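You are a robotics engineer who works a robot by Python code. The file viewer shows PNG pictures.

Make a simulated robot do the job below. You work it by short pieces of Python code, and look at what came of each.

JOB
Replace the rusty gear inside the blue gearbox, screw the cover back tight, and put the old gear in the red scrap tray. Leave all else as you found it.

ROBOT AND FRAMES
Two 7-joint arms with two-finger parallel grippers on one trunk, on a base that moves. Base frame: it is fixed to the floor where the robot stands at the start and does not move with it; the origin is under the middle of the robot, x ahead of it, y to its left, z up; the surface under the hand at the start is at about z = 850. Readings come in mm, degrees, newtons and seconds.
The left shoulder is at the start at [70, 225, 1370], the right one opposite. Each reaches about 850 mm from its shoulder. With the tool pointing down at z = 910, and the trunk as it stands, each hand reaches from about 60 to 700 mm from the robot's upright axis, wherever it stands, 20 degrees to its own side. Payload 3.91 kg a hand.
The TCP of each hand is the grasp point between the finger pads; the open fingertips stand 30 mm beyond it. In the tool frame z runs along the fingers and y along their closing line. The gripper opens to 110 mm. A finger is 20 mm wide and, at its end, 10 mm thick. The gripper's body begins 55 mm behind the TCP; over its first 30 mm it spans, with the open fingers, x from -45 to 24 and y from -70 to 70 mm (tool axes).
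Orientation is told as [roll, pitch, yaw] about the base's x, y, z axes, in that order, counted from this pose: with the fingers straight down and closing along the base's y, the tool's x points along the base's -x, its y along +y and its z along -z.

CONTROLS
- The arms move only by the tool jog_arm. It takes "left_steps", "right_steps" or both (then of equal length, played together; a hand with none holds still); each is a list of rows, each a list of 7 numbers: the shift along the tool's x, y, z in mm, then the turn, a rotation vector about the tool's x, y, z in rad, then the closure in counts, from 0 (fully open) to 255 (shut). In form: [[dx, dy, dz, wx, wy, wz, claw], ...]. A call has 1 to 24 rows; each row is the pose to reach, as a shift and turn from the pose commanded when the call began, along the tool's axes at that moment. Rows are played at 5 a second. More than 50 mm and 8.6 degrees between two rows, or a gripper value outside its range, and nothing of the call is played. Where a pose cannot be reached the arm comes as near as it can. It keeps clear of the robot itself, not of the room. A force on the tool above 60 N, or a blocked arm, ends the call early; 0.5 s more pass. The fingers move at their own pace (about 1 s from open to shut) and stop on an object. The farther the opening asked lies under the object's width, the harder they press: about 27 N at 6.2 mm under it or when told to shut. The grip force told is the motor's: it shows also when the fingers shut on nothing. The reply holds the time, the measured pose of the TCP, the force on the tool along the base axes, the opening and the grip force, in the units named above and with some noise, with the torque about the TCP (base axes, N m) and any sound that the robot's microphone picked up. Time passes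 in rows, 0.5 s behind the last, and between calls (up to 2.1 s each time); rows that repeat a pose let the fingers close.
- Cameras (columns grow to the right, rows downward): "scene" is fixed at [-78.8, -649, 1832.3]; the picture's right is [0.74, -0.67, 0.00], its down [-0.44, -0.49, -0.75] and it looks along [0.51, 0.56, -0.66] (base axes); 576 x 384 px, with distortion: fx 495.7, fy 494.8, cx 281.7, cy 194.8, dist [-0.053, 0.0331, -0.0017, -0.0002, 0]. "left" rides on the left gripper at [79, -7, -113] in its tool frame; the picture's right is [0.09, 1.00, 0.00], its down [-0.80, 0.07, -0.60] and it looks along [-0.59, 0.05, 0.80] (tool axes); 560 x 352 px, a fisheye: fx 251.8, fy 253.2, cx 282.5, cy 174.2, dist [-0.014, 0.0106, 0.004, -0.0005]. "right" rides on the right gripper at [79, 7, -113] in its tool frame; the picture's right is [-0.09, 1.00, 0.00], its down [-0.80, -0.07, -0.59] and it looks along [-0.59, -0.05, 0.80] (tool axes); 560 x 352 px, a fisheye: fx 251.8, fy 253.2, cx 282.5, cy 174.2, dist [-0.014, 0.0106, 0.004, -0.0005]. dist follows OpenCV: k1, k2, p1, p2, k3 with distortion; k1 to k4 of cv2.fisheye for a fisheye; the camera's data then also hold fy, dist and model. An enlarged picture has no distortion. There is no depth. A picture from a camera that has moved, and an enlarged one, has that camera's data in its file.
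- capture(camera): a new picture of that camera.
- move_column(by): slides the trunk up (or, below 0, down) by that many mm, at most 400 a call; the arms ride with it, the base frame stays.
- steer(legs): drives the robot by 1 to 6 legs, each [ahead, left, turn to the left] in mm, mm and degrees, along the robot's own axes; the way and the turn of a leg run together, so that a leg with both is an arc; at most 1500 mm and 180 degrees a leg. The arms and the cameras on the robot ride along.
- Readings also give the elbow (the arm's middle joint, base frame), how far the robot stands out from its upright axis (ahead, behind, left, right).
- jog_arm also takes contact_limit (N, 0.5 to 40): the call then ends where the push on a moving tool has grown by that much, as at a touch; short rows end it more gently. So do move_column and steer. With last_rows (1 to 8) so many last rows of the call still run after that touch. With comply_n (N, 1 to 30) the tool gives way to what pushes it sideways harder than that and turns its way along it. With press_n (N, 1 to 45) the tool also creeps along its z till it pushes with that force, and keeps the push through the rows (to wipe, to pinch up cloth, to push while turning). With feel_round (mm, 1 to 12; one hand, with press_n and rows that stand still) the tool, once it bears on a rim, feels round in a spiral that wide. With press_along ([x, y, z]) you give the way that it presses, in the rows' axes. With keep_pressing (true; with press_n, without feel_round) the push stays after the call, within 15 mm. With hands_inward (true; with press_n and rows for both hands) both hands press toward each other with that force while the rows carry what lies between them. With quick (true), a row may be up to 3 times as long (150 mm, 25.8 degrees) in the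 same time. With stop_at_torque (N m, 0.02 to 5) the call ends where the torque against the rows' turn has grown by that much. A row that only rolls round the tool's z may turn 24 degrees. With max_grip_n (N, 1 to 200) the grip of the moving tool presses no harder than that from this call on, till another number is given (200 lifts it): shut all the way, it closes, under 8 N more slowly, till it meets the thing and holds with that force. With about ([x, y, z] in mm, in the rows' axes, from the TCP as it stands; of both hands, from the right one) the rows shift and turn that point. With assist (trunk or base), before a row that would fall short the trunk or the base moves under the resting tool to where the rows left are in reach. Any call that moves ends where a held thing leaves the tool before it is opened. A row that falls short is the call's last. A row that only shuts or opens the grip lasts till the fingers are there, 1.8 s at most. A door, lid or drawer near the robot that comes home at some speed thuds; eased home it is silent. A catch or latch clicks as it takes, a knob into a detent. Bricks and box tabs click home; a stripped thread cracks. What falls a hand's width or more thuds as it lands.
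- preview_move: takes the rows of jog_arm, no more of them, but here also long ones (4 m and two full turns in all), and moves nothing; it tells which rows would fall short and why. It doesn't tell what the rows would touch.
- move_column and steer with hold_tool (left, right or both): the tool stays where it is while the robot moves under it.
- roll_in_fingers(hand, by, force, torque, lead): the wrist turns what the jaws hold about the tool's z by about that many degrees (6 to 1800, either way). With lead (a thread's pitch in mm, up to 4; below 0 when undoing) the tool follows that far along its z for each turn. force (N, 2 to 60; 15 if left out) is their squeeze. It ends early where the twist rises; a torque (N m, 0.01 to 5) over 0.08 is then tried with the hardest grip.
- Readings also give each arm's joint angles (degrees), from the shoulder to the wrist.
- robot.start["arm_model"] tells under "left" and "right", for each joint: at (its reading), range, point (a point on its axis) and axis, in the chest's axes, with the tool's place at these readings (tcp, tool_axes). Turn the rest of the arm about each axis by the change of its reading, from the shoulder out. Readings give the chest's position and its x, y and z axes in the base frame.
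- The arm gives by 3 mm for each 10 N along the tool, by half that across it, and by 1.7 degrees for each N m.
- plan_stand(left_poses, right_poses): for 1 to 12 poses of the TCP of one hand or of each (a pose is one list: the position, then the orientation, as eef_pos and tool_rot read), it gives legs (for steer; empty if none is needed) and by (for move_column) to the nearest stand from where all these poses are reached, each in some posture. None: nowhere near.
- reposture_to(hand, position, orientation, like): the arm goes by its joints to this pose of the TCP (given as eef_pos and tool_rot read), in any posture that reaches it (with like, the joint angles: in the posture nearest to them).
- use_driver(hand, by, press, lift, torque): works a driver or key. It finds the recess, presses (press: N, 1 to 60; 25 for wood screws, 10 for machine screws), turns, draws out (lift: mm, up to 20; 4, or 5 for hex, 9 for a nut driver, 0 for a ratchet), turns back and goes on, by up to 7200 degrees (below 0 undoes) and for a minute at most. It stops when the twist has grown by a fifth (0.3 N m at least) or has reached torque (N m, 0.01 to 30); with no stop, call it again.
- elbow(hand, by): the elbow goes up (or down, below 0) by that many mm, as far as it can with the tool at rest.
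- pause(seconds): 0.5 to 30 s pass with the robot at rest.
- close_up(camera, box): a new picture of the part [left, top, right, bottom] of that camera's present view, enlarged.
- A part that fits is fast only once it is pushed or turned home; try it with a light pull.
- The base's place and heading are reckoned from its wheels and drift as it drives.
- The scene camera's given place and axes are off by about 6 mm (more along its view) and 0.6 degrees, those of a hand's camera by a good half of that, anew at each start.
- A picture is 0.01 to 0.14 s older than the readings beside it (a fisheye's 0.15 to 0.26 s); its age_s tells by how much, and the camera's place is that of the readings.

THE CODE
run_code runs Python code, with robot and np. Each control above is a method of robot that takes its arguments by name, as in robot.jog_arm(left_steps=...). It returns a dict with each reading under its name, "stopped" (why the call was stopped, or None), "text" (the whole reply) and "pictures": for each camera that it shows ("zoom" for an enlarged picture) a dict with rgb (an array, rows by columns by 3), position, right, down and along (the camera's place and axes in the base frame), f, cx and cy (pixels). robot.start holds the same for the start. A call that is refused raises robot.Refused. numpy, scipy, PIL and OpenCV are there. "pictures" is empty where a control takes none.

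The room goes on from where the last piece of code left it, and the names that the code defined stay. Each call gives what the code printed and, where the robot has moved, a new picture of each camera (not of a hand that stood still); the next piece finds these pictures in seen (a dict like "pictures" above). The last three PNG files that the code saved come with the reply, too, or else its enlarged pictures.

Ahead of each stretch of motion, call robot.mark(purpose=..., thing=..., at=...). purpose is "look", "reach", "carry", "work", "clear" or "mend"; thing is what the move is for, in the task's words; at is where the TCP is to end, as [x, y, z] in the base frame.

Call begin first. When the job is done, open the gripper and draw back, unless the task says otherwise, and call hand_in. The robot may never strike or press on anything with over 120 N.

Request:
begin()

```text
The code runs in /workdir/runs/start0.
clock: 0.0
left_eef_pos: [457.3, 418.8, 1136.2]
left_tool_rot: [-0.1, 0.1, -0.1]
left_force: [-0.5, 0.2, -0.6]
left_wrist_torque: [0.0, 0.01, 0.03]
left_width: 110.1
left_grip_force: 0.0
left_joint angles: [-32.6, 127.1, 14.4, 101.5, -60.2, 25.2, 123.8]
left_elbow: [186.4, 460.3, 1514.8]
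right_eef_pos: [443.7, 5.7, 1009.8]
right_tool_rot: [-0.1, 0.2, 0.0]
right_force: [-0.2, 0.6, -0.1]
right_wrist_torque: [0.0, 0.03, 0.01]
right_width: 110.0
right_grip_force: 0.1
right_joint angles: [12.2, -7.3, -31.0, 97.8, 0.2, -111.8, 31.5]
right_elbow: [149.3, -175.5, 1083.1]
trunk travel left (down, up): [-865.0, 75.0]
robot x, y, heading: [0.6, -2.5, 0.0]
stands out: [509.0, 265.0, 541.0, 284.0]
chest position: [6.0, 2.8, 1370.0]
chest axes: [[1.0, 0.0, -0.0035], [0.0, 1.0, -0.002], [0.0035, 0.002, 1.0]]
at 0 s; pictures: scene, right, left
```

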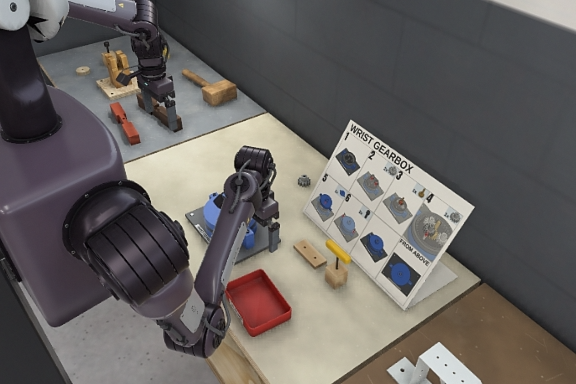

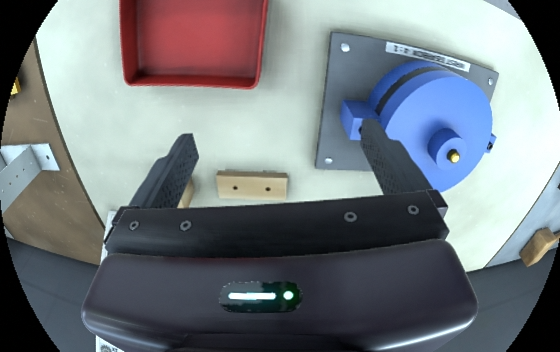

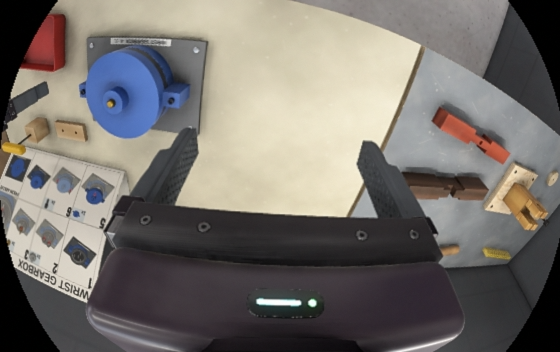

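```python
from PIL import Image
import cv2
print(robot.start.keys())
print(robot.start['arm_model'])
for k,v in robot.start['pictures'].items():
    print(k,{a:(b if a!='rgb' else b.shape) for a,b in v.items()})
r=robot.close_up(camera='scene',box=[300,110,480,310])
print(r['text'])
print({a:(b if a!='rgb' else b.shape) for a,b in r['pictures']['zoom'].items()})
Image.fromarray(r['pictures']['zoom']['rgb']).save('a.png')
r=robot.close_up(camera='scene',box=[180,160,360,300])
Image.fromarray(r['pictures']['zoom']['rgb']).save('b.png')
r=robot.close_up(camera='left',box=[60,20,220,150])
Image.fromarray(r['pictures']['zoom']['rgb']).save('c.png')
```

```text
dict_keys(['stopped', 'text', 'clock', 'left_eef_pos', 'left_tool_rot', 'left_force', 'left_wrist_torque', 'left_width', 'left_grip_force', 'left_joint angles', 'left_elbow', 'right_eef_pos', 'right_tool_rot', 'right_force', 'right_wrist_torque', 'right_width', 'right_grip_force', 'right_joint angles', 'right_elbow', 'trunk travel left (down, up)', 'robot x, y, heading', 'stands out', 'chest position', 'chest axes', 'pictures', 'arm_model'])
{'left': {'at': [-32.57, 127.08, 14.44, 101.51, -60.2, 25.19, 123.8], 'range': [[-66.0, 170.0], [-23.0, 147.0], [-147.0, 147.0], [2.0, 144.0], [-84.0, 84.0], [-115.0, 115.0], [-172.0, 172.0]], 'point': [[65.2, 152.3, 0.7], [65.2, 222.3, 0.9], [94.3, 294.0, 46.8], [180.6, 458.3, 147.1], [430.4, 386.2, 28.7], [448.5, 413.0, -39.0], [448.8, 413.1, -94.0]], 'axis': [[0.0, -1.0, -0.002], [0.8446, 0.0011, -0.5355], [-0.3228, -0.7968, -0.5108], [-0.2031, 0.5854, -0.7849], [-0.5008, -0.7509, -0.4305], [-0.8311, 0.5561, -0.0033], [-0.0058, -0.0027, 1.0]], 'slides': [False, False, False, False, False, False, False], 'tcp': [449.6, 413.5, -229.0], 'tool_axes': [[-1.0, -0.0002, -0.0058], [-0.0002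, 1.0, 0.0027], [0.0058, 0.0027, -1.0]]}, 'right': {'at': [12.2, -7.33, -30.97, 97.78, 0.2, -111.84, 31.55], 'range': [[-66.0, 170.0], [-23.0, 147.0], [-147.0, 147.0], [2.0, 144.0], [-84.0, 84.0], [-115.0, 115.0], [-172.0, 172.0]], 'point': [[65.2, -157.7, 0.1], [65.2, -227.7, 0.0], [84.4, -216.0, -87.2], [145.6, -178.6, -285.6], [376.3, -35.7, -196.3], [435.5, 0.6, -168.0], [435.8, 0.8, -223.0]], 'axis': [[0.0, -1.0, -0.002], [-0.9767, 0.0004, -0.2147], [0.213, 0.1296, -0.9684], [0.5261, -0.8504, 0.0019], [0.3224, 0.1974, -0.9258], [0.5233, -0.8521, 0.0006], [0.0059, 0.003, -1.0]], 'slides': [False, False, False, False, False, False, False], 'tcp': [436.6, 1.2, -358.0], 'tool_axes': [[-1.0, -0.0001, -0.0059], [-0.0002, 1.0, 0.003], [0.0059, 0.003, -1.0]]}}
scene {'position': array([ -78.8, -649. , 1832.3]), 'right': array([ 0.7392, -0.6735,  0.    ]), 'down': array([-0.4433, -0.4866, -0.7528]), 'along': array([ 0.507 ,  0.5565, -0.6582]), 'f': 495.7, 'cx': 281.7, 'cy': 194.8, 'fy': 494.8, 'dist': array([-0.053 ,  0.0331, -0.0017, -0.0002,  0.    ]), 'model': 'radial', 'age_s': 0.033, 'rgb': (384, 576, 3)}
right {'position': array([ 365. ,   12.3, 1121. ]), 'right': array([8.710e-02, 9.962e-01, 2.000e-04]), 'down': array([ 0.802 , -0.0702,  0.5931]), 'along': array([ 0.5909, -0.0515, -0.8051]), 'f': 251.8, 'cx': 282.5, 'cy': 174.2, 'fy': 253.2, 'dist': array([-0.014 ,  0.0106,  0.004 , -0.0005]), 'model': 'fisheye', 'age_s': 0.204, 'rgb': (352, 560, 3)}
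left {'position': array([ 379.4,  410.8, 1247.9]), 'right': array([-0.0873,  0.9962,  0.0011]), 'down': array([0.8021, 0.0696, 0.5931]), 'along': array([ 0.5907,  0.0527, -0.8051]), 'f': 251.8, 'cx': 282.5, 'cy': 174.2, 'fy': 253.2, 'dist': array([-0.014 ,  0.0106,  0.004 , -0.0005]), 'model': 'fisheye', 'age_s': 0.229, 'rgb': (352, 560, 3)}
1.90 times; it has an f, cx and cy of its own
{'position': array([ -78.8, -649. , 1832.3]), 'right': array([ 0.7392, -0.6735,  0.    ]), 'down': array([-0.4433, -0.4866, -0.7528]), 'along': array([ 0.507 ,  0.5565, -0.6582]), 'f': 940.4, 'cx': 80.4, 'cy': 162.2, 'age_s': 0.033, 'rgb': (384, 576, 3)}
at 0 s; pictures: a.png, b.png, c.png
```

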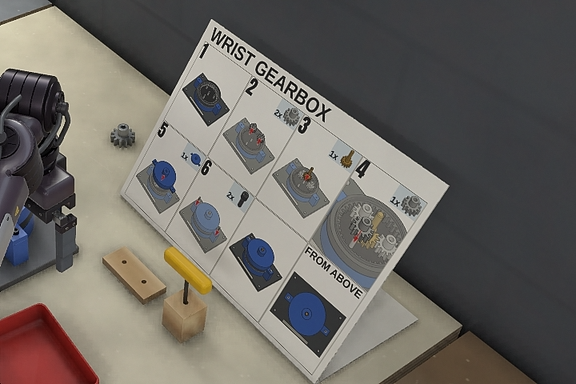

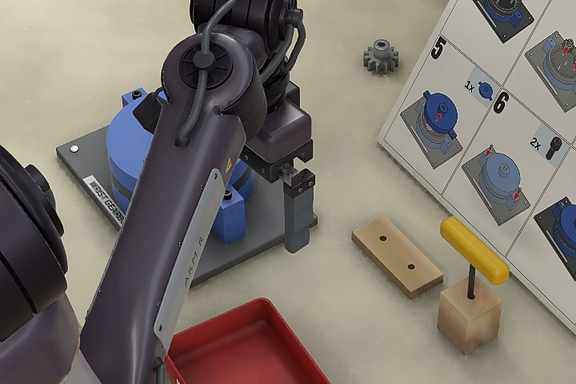

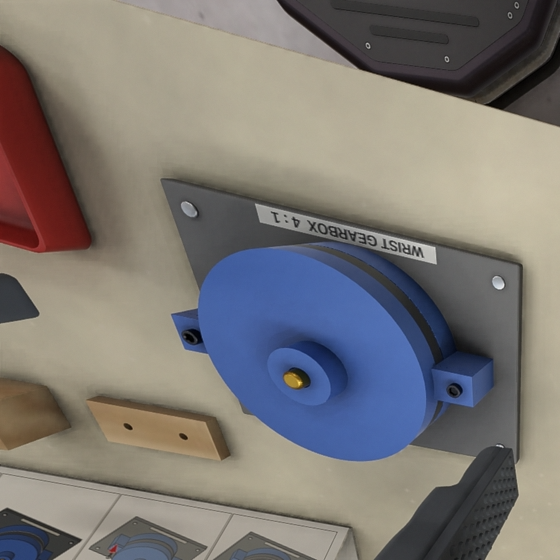

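```python
def zoom(cam,box,name=None,scale=1):
    r=robot.close_up(camera=cam,box=box)
    p=r['pictures']['zoom']
    if name:
        im=Image.fromarray(p['rgb'])
        if scale!=1: im=im.resize((int(im.width*scale),int(im.height*scale)),Image.LANCZOS)
        im.save(name)
    return p
zoom('scene',[325,135,410,200],'a.png',2)
zoom('scene',[385,175,470,265],'b.png',2)
zoom('scene',[305,180,395,260],'c.png',2)
```

```text
at 0 s; pictures: a.png, b.png, c.png
```

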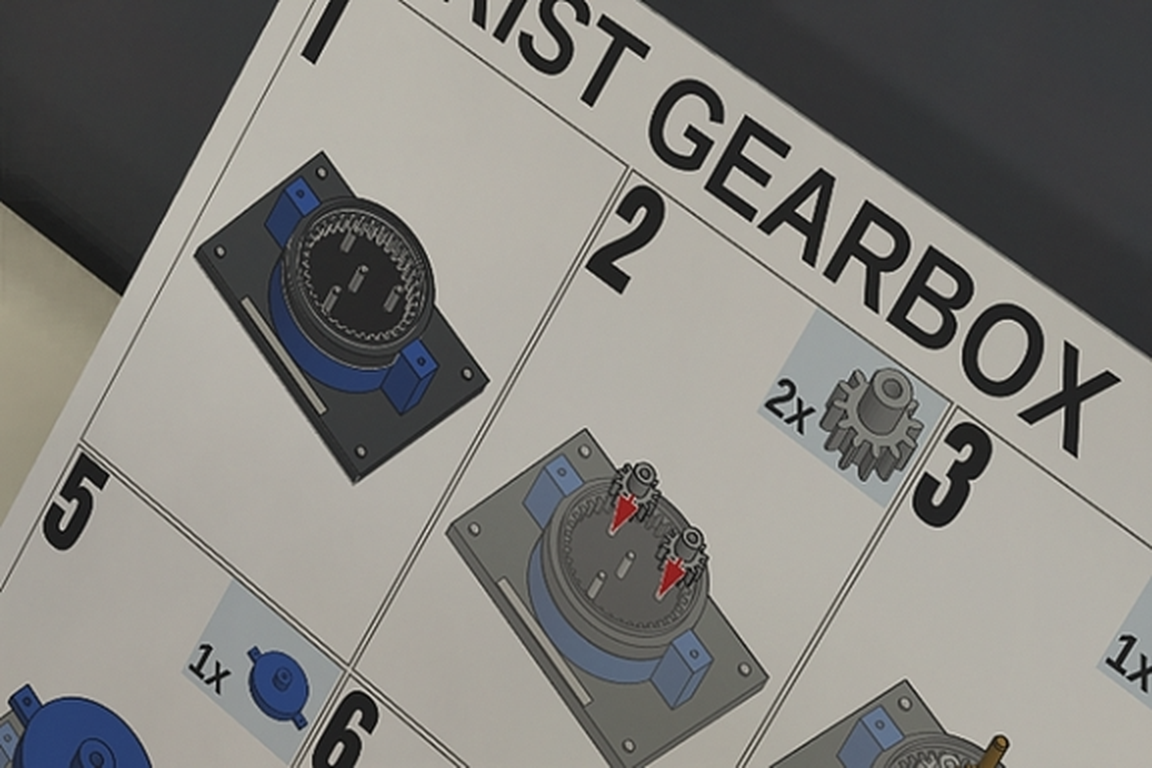

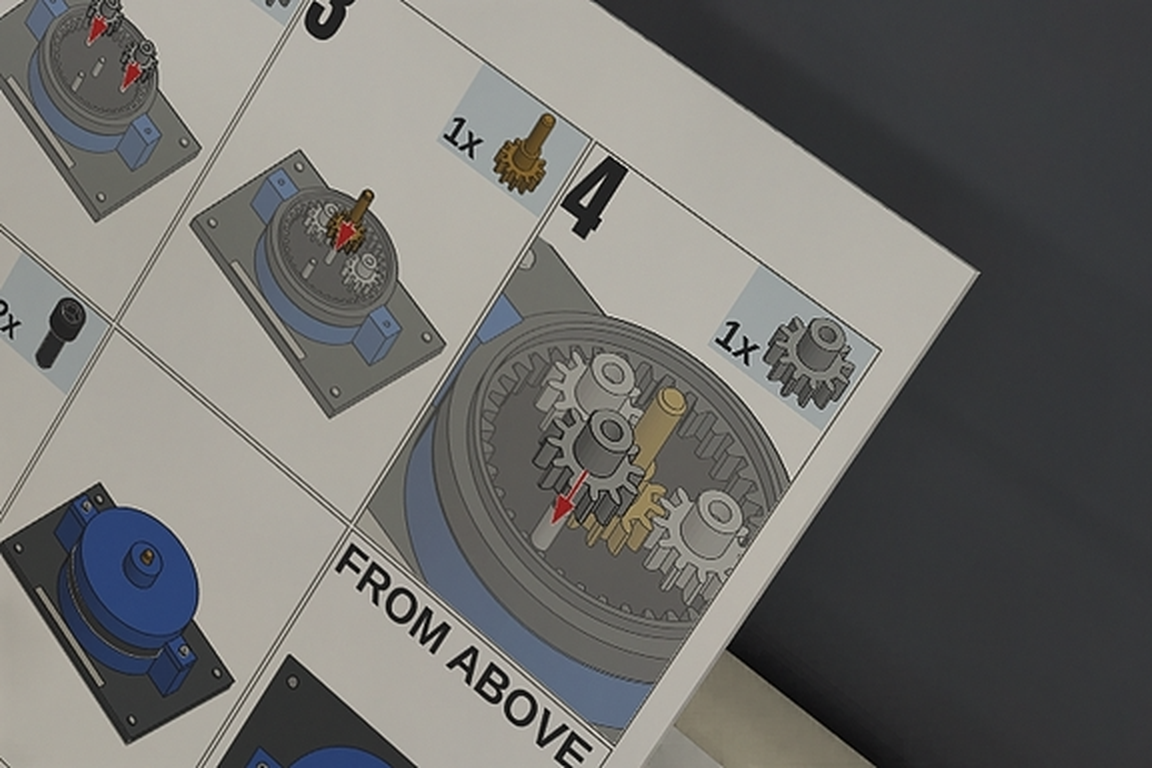

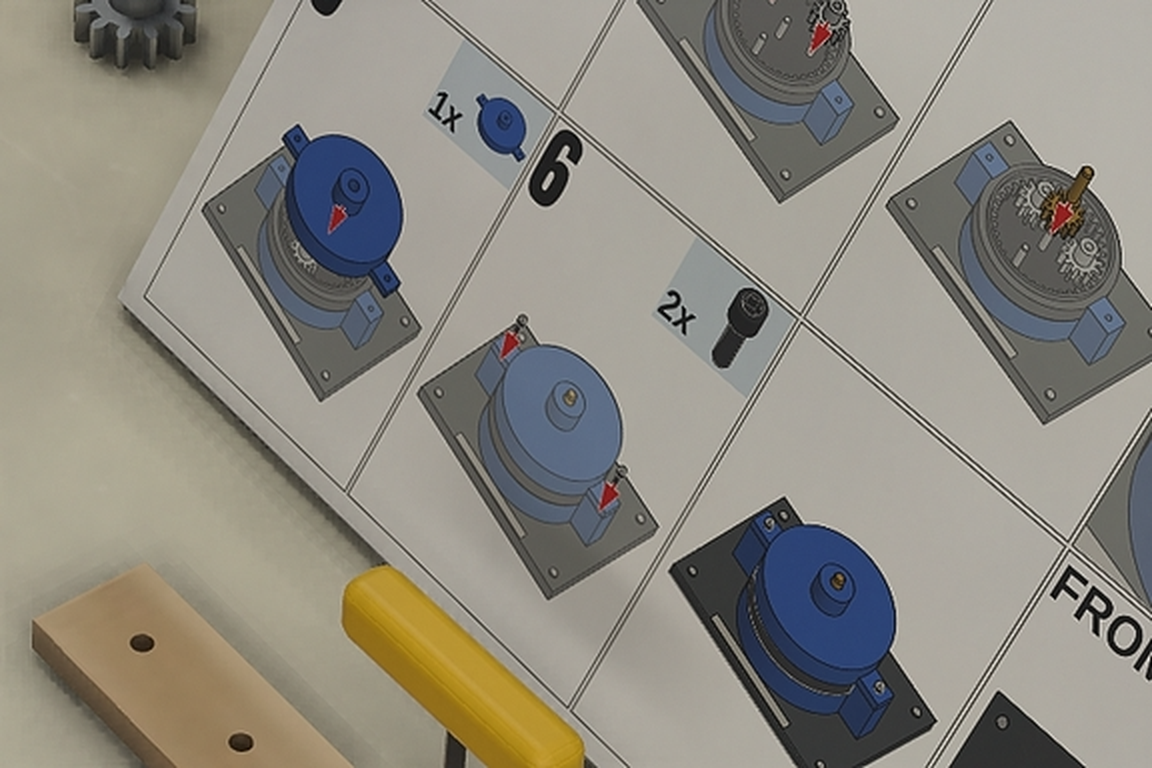

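```python
Z={}
Z['r_box']=zoom('right',[320,30,510,200],'a.png',2)
Z['r_blk']=zoom('right',[160,130,300,230],'b.png',2)
Z['l_box']=zoom('left',[70,30,210,150],'c.png',2)
for k,p in Z.items(): print(k,{a:(b if a!='rgb' else b.shape) for a,b in p.items()})
```

```text
r_box {'position': array([ 365. ,   12.3, 1121. ]), 'right': array([8.710e-02, 9.962e-01, 2.000e-04]), 'down': array([ 0.802 , -0.0702,  0.5931]), 'along': array([ 0.5909, -0.0515, -0.8051]), 'f': 406.5, 'cx': -61.3, 'cy': 446.2, 'age_s': 0.204, 'rgb': (560, 560, 3)}
r_blk {'position': array([ 365. ,   12.3, 1121. ]), 'right': array([8.710e-02, 9.962e-01, 2.000e-04]), 'down': array([ 0.802 , -0.0702,  0.5931]), 'along': array([ 0.5909, -0.0515, -0.8051]), 'f': 915.9, 'cx': 495.2, 'cy': 256.0, 'age_s': 0.204, 'rgb': (560, 560, 3)}
l_box {'position': array([ 379.4,  410.8, 1247.9]), 'right': array([-0.0873,  0.9962,  0.0011]), 'down': array([0.8021, 0.0696, 0.5931]), 'along': array([ 0.5907,  0.0527, -0.8051]), 'f': 536.2, 'cx': 719.4, 'cy': 549.1, 'age_s': 0.229, 'rgb': (560, 560, 3)}
at 0 s; pictures: a.png, b.png, c.png
```

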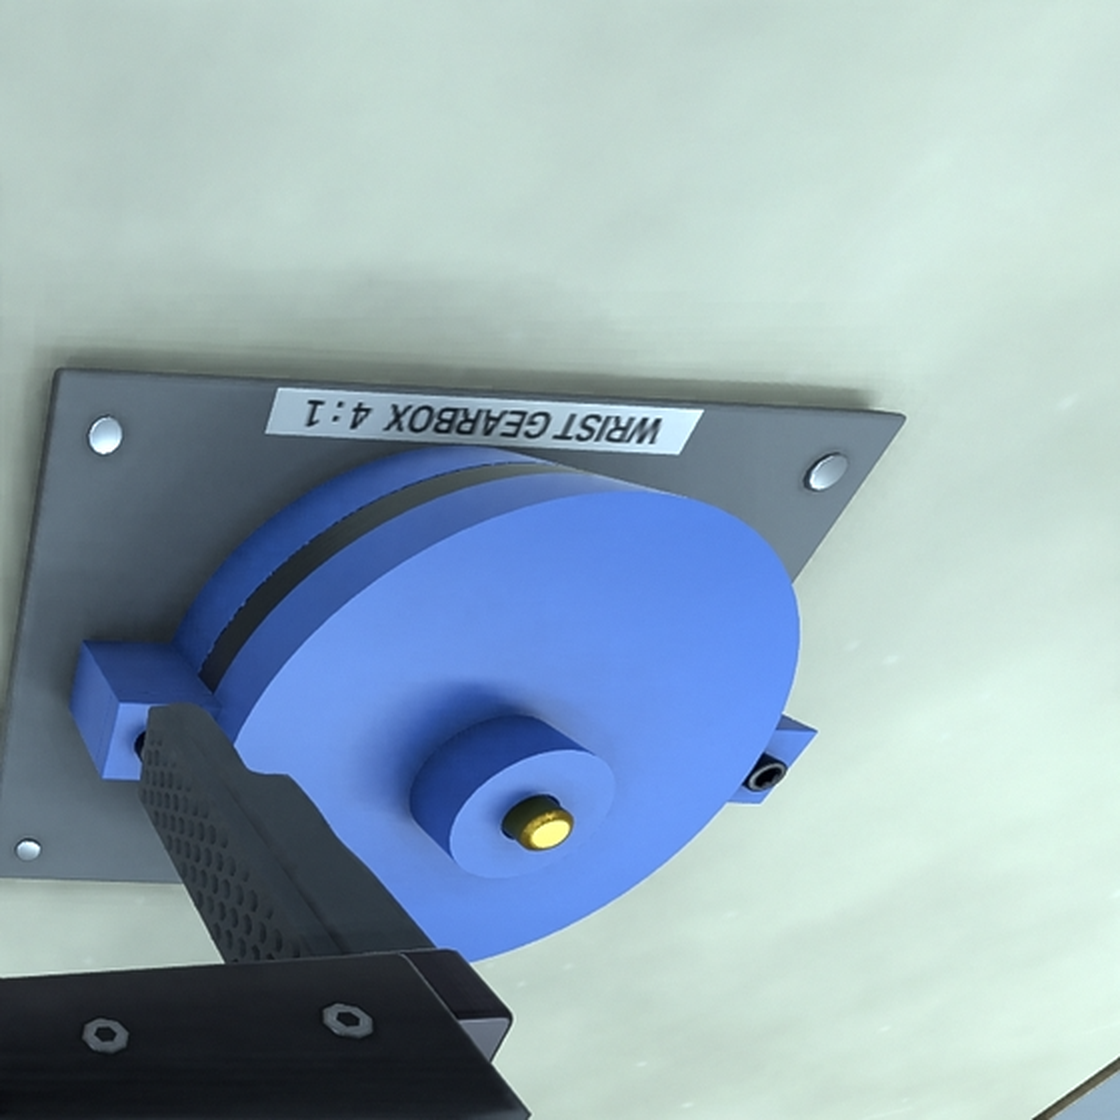

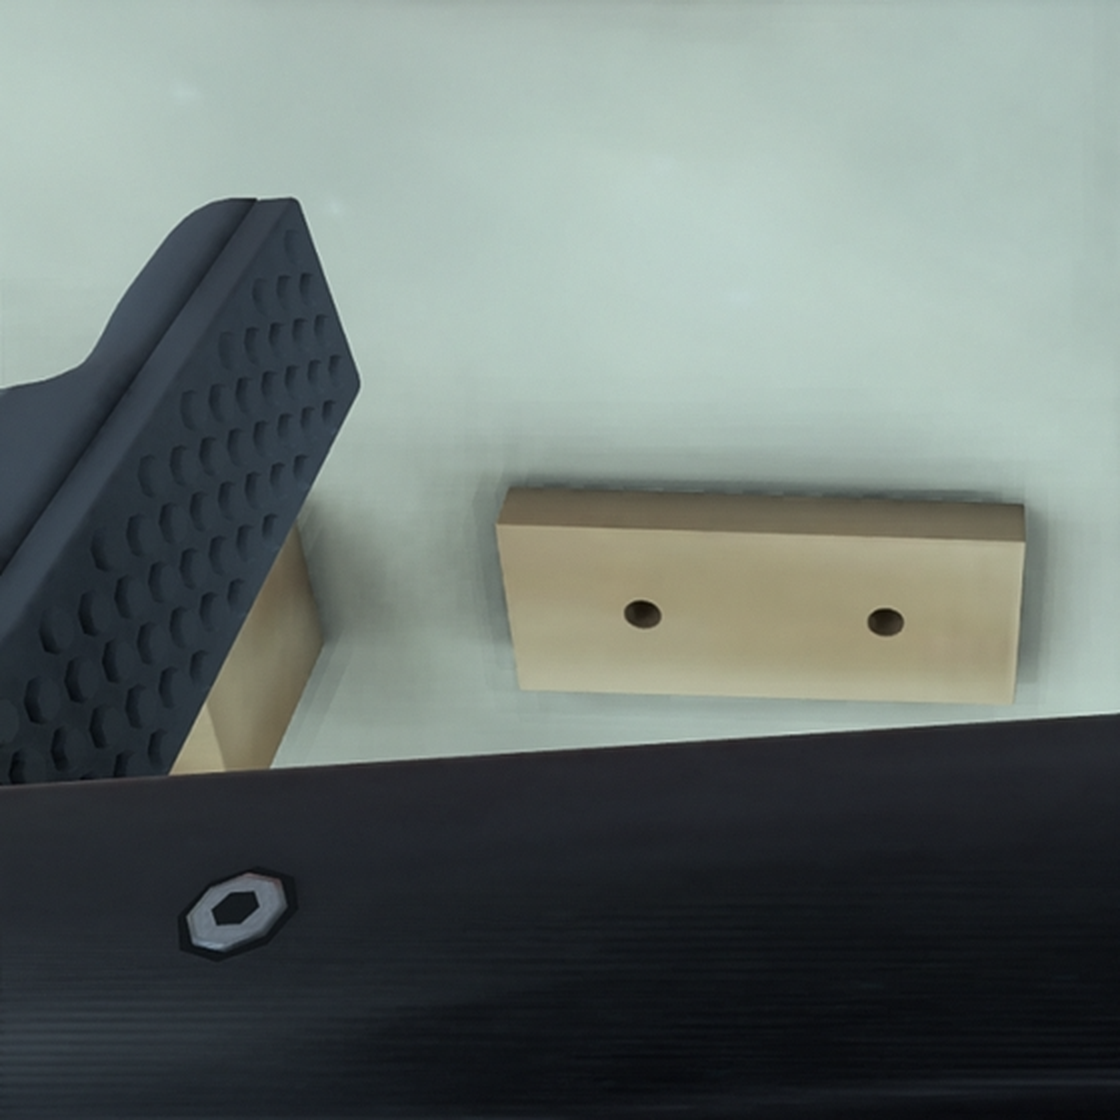

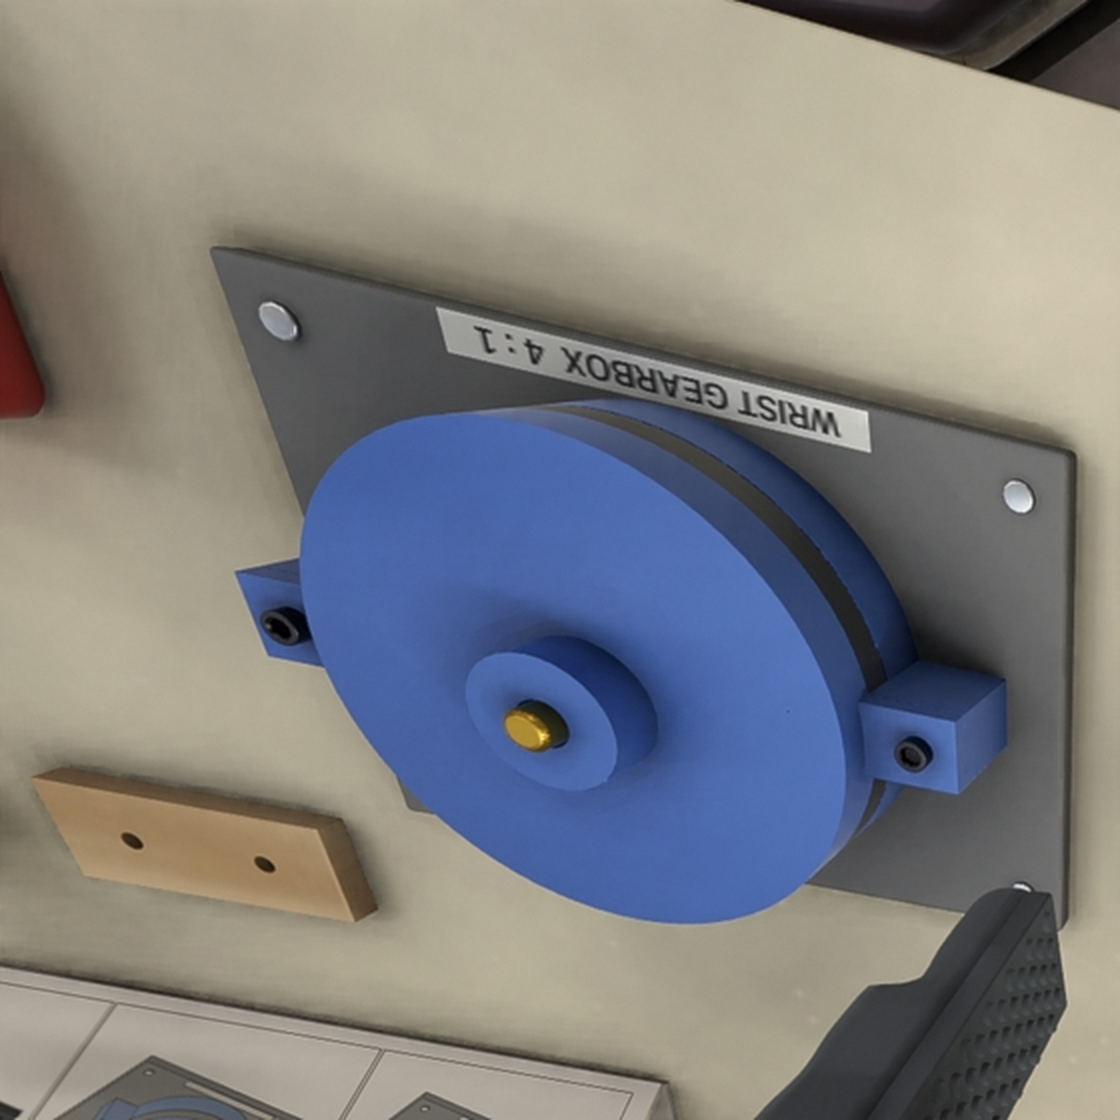

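```python
def ray(p,u,v,s=1):
    u=(u+0.5)/s-0.5; v=(v+0.5)/s-0.5
    d=np.array(p['along'])+np.array(p['right'])*(u-p['cx'])/p['f']+np.array(p['down'])*(v-p['cy'])/p.get('fy',p['f'])
    return np.array(p['position'],float),d/np.linalg.norm(d)
def tri(*rays):
    A=np.zeros((3,3));b=np.zeros(3)
    for o,d in rays:
        M=np.eye(3)-np.outer(d,d);A+=M;b+=M@o
    x=np.linalg.solve(A,b)
    return np.round(x,1),[round(float(np.linalg.norm(np.cross(x-o,d))),2) for o,d in rays]
def onz(r,z):
    o,d=r; return np.round(o+d*(z-o[2])/d[2],1)
def proj(p,X,s=1):
    d=np.array(X,float)-p['position']
    u=p['cx']+p['f']*(d@p['right'])/(d@p['along']); v=p['cy']+p['f']*(d@p['down'])/(d@p['along'])
    return np.array([(u+0.5)*s-0.5,(v+0.5)*s-0.5])
rb,rk,lb=Z['r_box'],Z['r_blk'],Z['l_box']
print('shaft',tri(ray(rb,547,831,2),ray(lb,526,730,2)))
print('screwL',tri(ray(rb,767,776,2),ray(lb,912,756,2)))
print('rivet nearR',tri(ray(rb,105,435,2),ray(lb,277,320,2)))
print('rivet nearL',tri(ray(rb,828,471,2),ray(lb,1018,496,2)))
print('plate nearR',tri(ray(rb,57,369,2),ray(lb,212,248,2)))
print('plate nearL',tri(ray(rb,906,415,2),ray(lb,1075,455,2)))
print('hole1',tri(ray(rk,642,614,2),ray(lb,132,841,2)))
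print('hole2',tri(ray(rk,885,622,2),ray(lb,264,864,2)))
print('blk c',tri(ray(rk,497,524,2),ray(lb,33,778,2)),tri(ray(rk,1025,542,2),ray(lb,319,828,2)),tri(ray(rk,1013,703,2),ray(lb,356,921,2)),tri(ray(rk,521,689,2),ray(lb,84,875,2)))
print('blk bottom',tri(ray(rk,1025,505,2),ray(lb,340,818,2)))
print('earR',tri(ray(rb,118,703,2),ray(lb,235,572,2)),tri(ray(rb,103,778,2),ray(lb,270,656,2)))
print('earL',tri(ray(rb,817,731,2),ray(lb,955,721,2)),tri(ray(rb,761,803,2),ray(lb,959,794,2)))
print('boss',tri(ray(rb,532,814,2),ray(lb,542,720,2)))
Z['s_key']=zoom('scene',[285,225,375,295],'a.png',2)
Z['l_key']=zoom('left',[0,100,100,180],'b.png',2)
Z['s_gear']=zoom('scene',[270,155,340,205],'c.png',2)
```

```text
shaft (array([491. , 169.9, 948.8]), [3.49, 3.49])
screwL (array([502.3, 257.7, 913.6]), [3.67, 3.67])
rivet nearR (array([407.1,  73.3, 859.6]), [4.56, 4.56])
rivet nearL (array([434.4, 282.6, 859.7]), [4.35, 4.35])
plate nearR (array([391. ,  59.9, 855.2]), [5.11, 5.11])
plate nearL (array([422.1, 300.5, 855.3]), [4.19, 4.19])
hole1 (array([584.3, -74.3, 853.8]), [4.21, 4.21])
hole2 (array([589.4, -28.1, 854.8]), [4.12, 4.12])
blk c (array([561.9, -97. , 852.5]), [4.27, 4.27]) (array([572.6,   0. , 854.4]), [3.83, 3.83]) (array([612.5,  -5.5, 854.3]), [3.99, 3.99]) (array([ 601.1, -102. ,  853.6]), [4.12, 4.12])
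blk bottom (array([5.721e+02, 2.000e-01, 8.444e+02]), [4.34, 4.34])
earR (array([466.9,  71. , 906.8]), [4.06, 4.06]) (array([490.4,  68.6, 906.8]), [3.99, 3.99])
earL (array([492. , 270.5, 907.9]), [3.72, 3.72]) (array([515.6, 267.8, 907.9]), [3.81, 3.81])
boss (array([490.2, 170.1, 942.1]), [3.6, 3.6])
at 0 s; pictures: a.png, b.png, c.png
```

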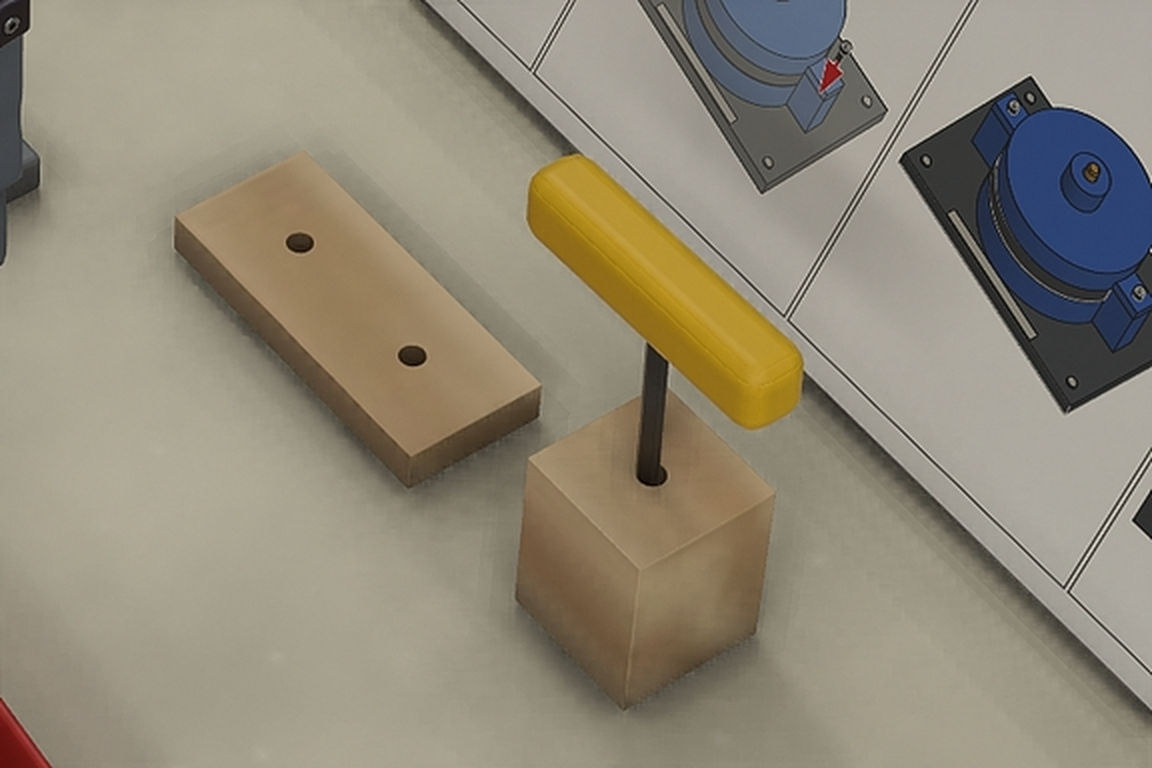

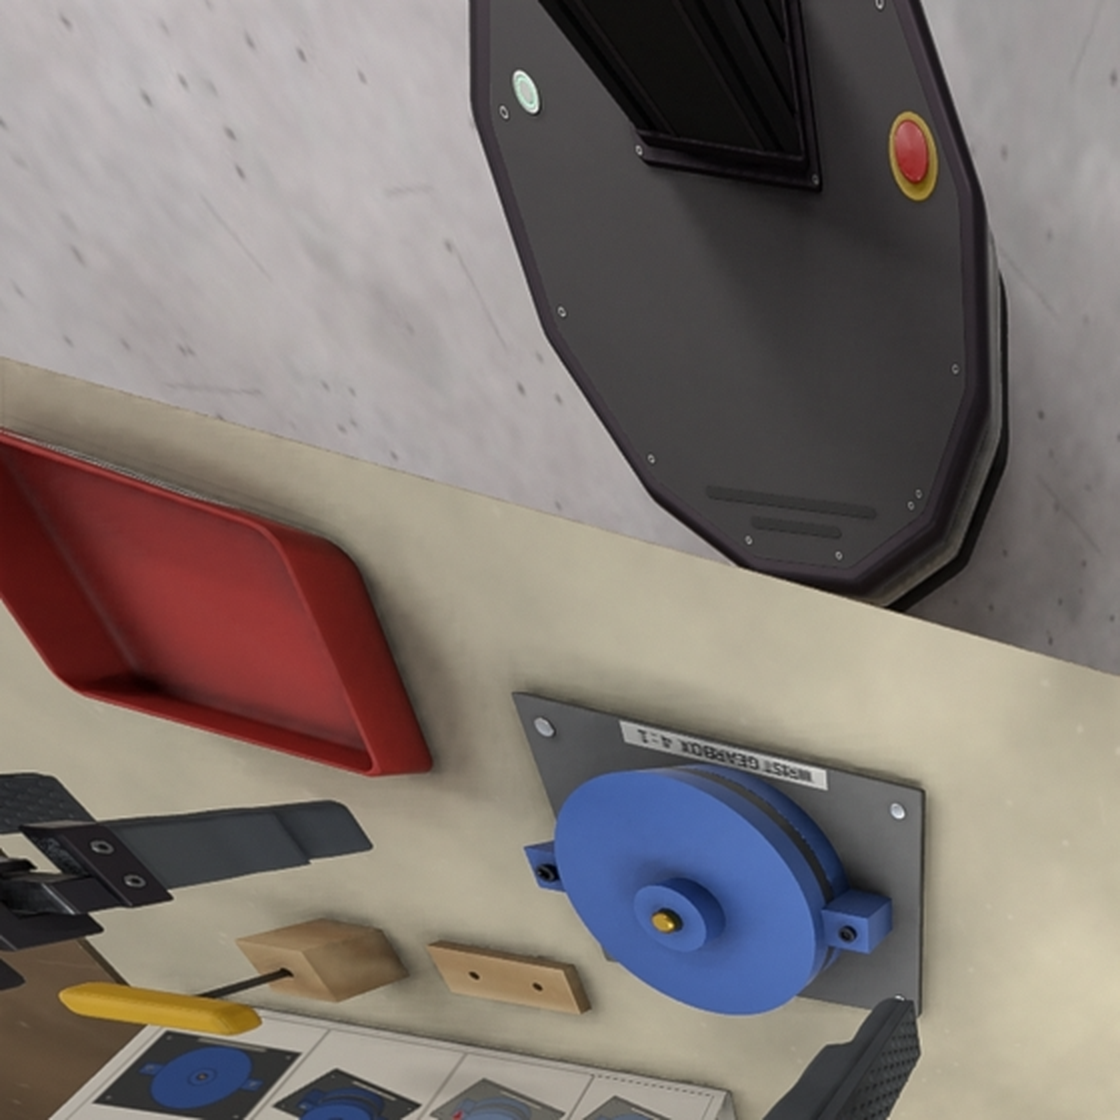

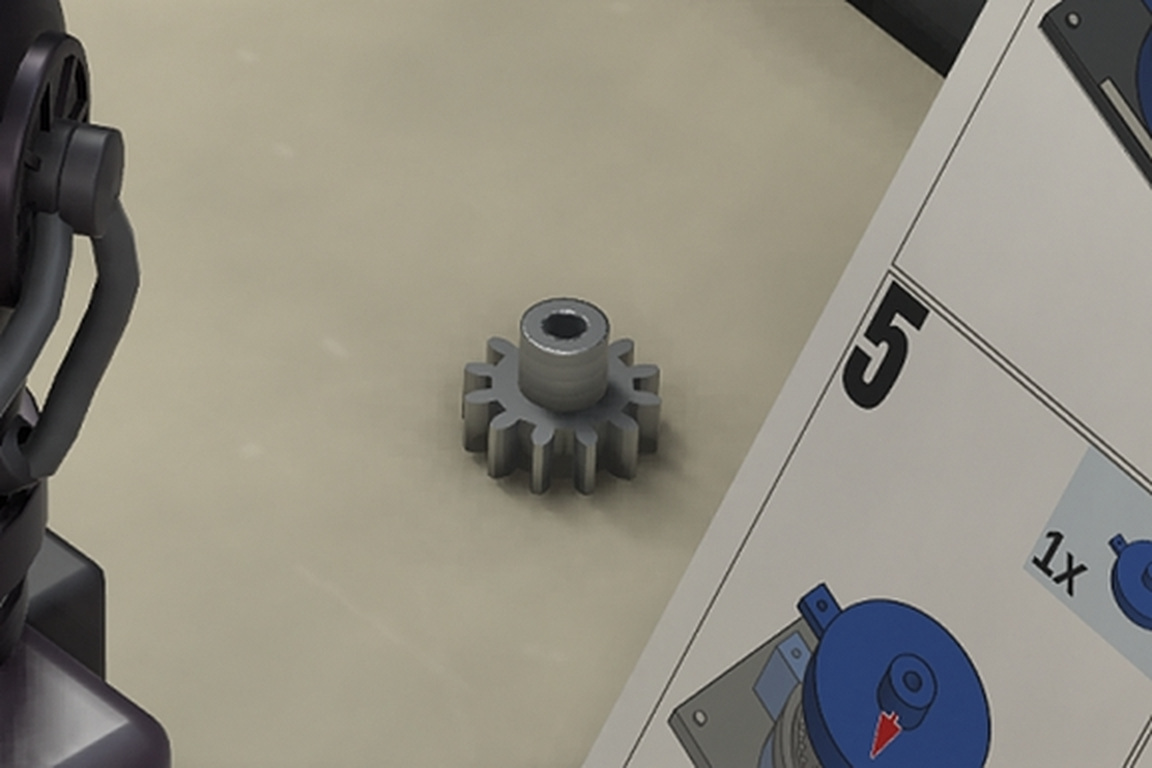

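```python
for i in range(4):
    r=robot.capture(camera='right')
    p=r['pictures']['right']
    print(r.keys() if i==0 else '',p['position'],p['right'],p['along'], r.get('right_eef_pos'), r.get('right_tool_rot'), r.get('clock'))
print(r['text'])
print(robot.start['right_eef_pos'],robot.start['right_tool_rot'])
Z['r_f1']=zoom('right',[150,120,220,190],'a.png',2)
Z['r_f2']=zoom('right',[345,105,405,175],'b.png',2)
Z['r_all']=zoom('right',[100,100,460,270],'c.png',2)
```

```text
dict_keys(['stopped', 'text', 'taken', 'pictures']) [ 365.    12.3 1121. ] [8.710e-02 9.962e-01 2.000e-04] [ 0.5909 -0.0515 -0.8051] None None None
 [ 365.    12.3 1121. ] [8.710e-02 9.962e-01 2.000e-04] [ 0.5909 -0.0515 -0.8051] None None None
 [ 365.    12.3 1121. ] [8.710e-02 9.962e-01 2.000e-04] [ 0.5909 -0.0515 -0.8051] None None None
 [ 365.    12.3 1121. ] [8.710e-02 9.962e-01 2.000e-04] [ 0.5909 -0.0515 -0.8051] None None None
taken
[443.7, 5.7, 1009.8] [-0.1, 0.2, 0.0]
at 0 s; pictures: a.png, b.png, c.png
```

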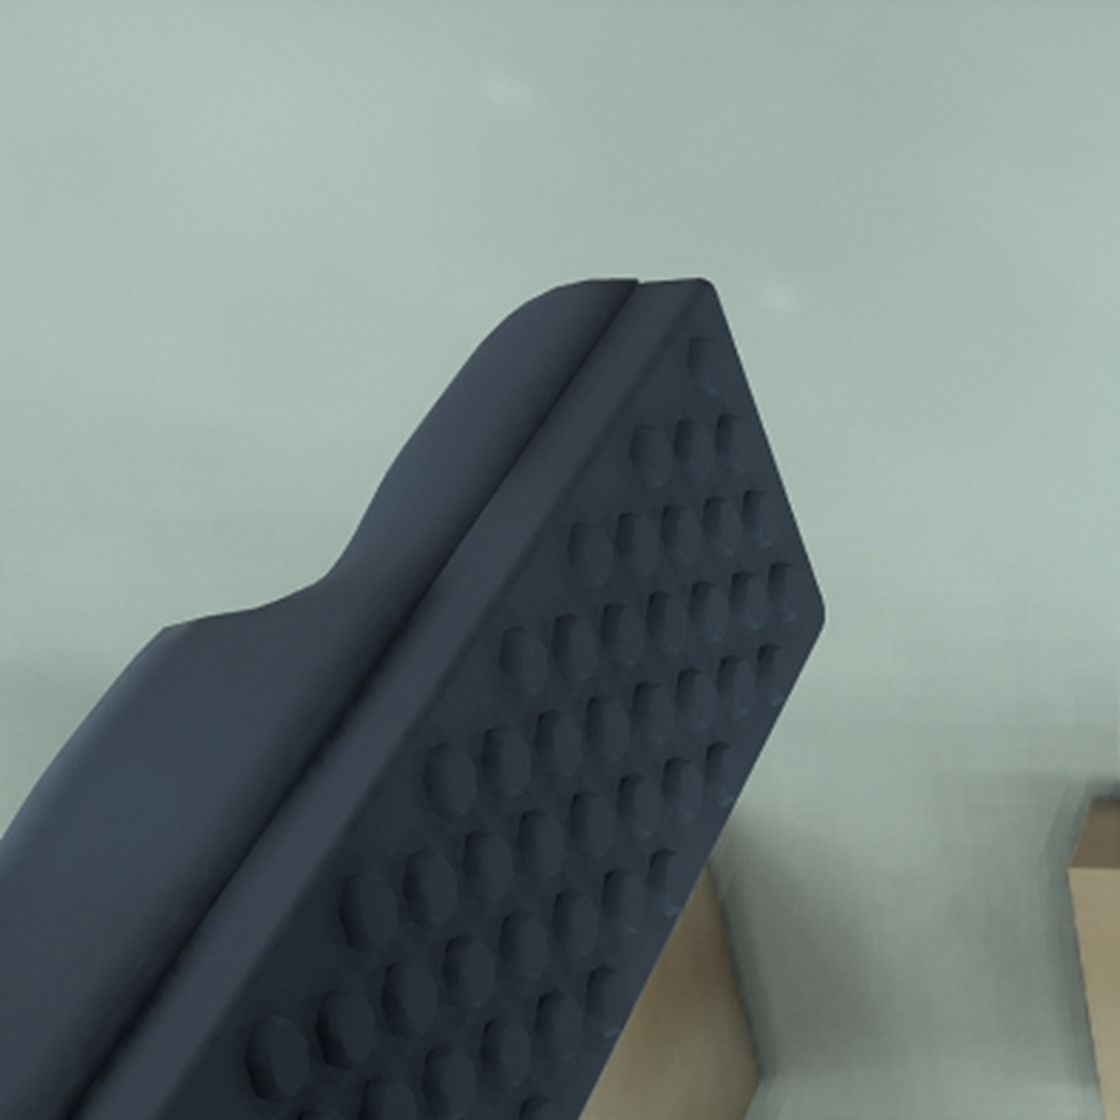

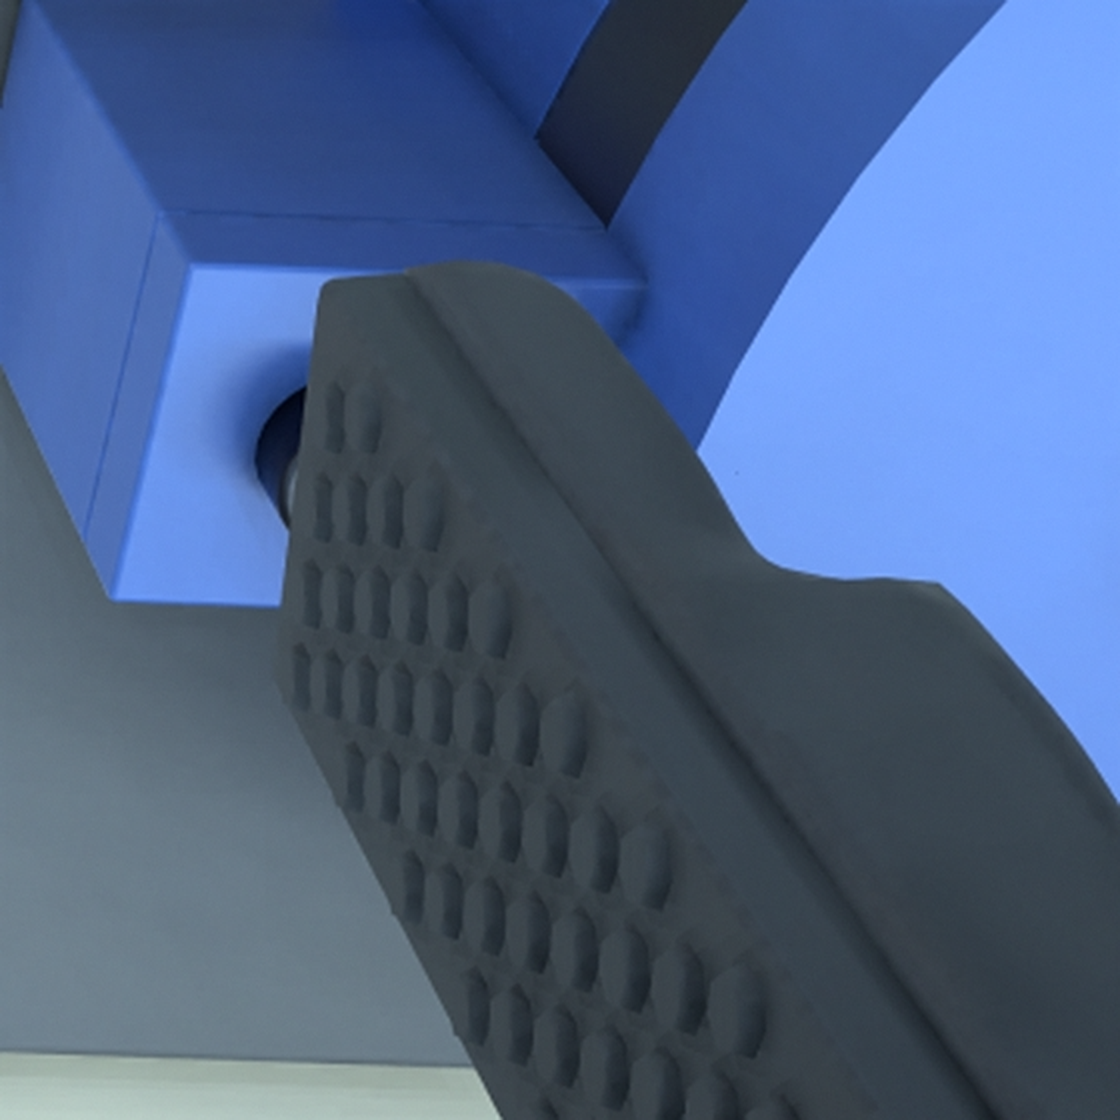

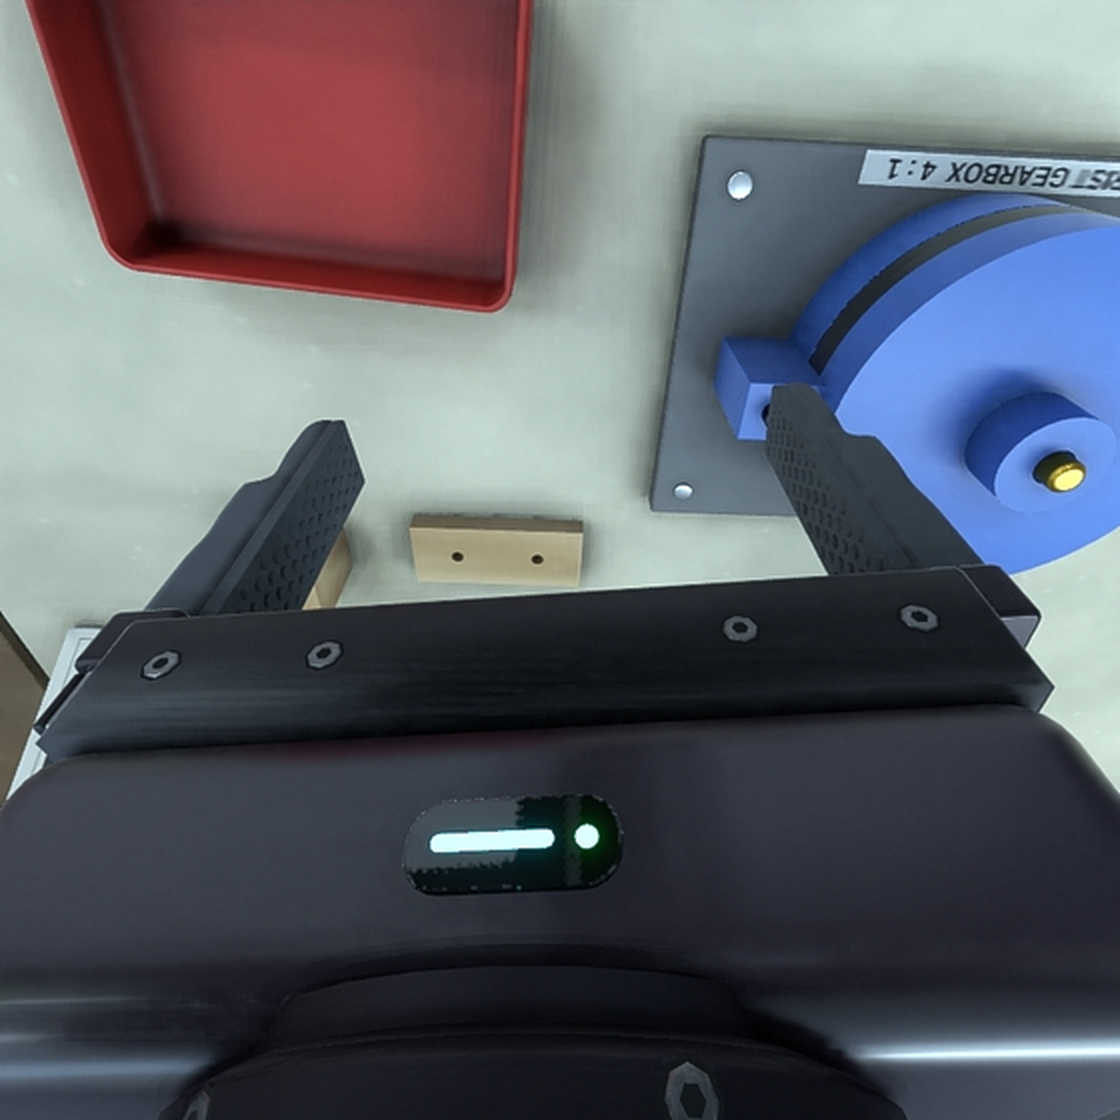

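```python
Z['l_f1']=zoom('left',[150,115,220,185],'a.png',2)
Z['l_f2']=zoom('left',[345,125,410,190],'b.png',2)
Z['l_all']=zoom('left',[110,190,450,260],'c.png',2)
```

```text
at 0 s; pictures: a.png, b.png, c.png
```

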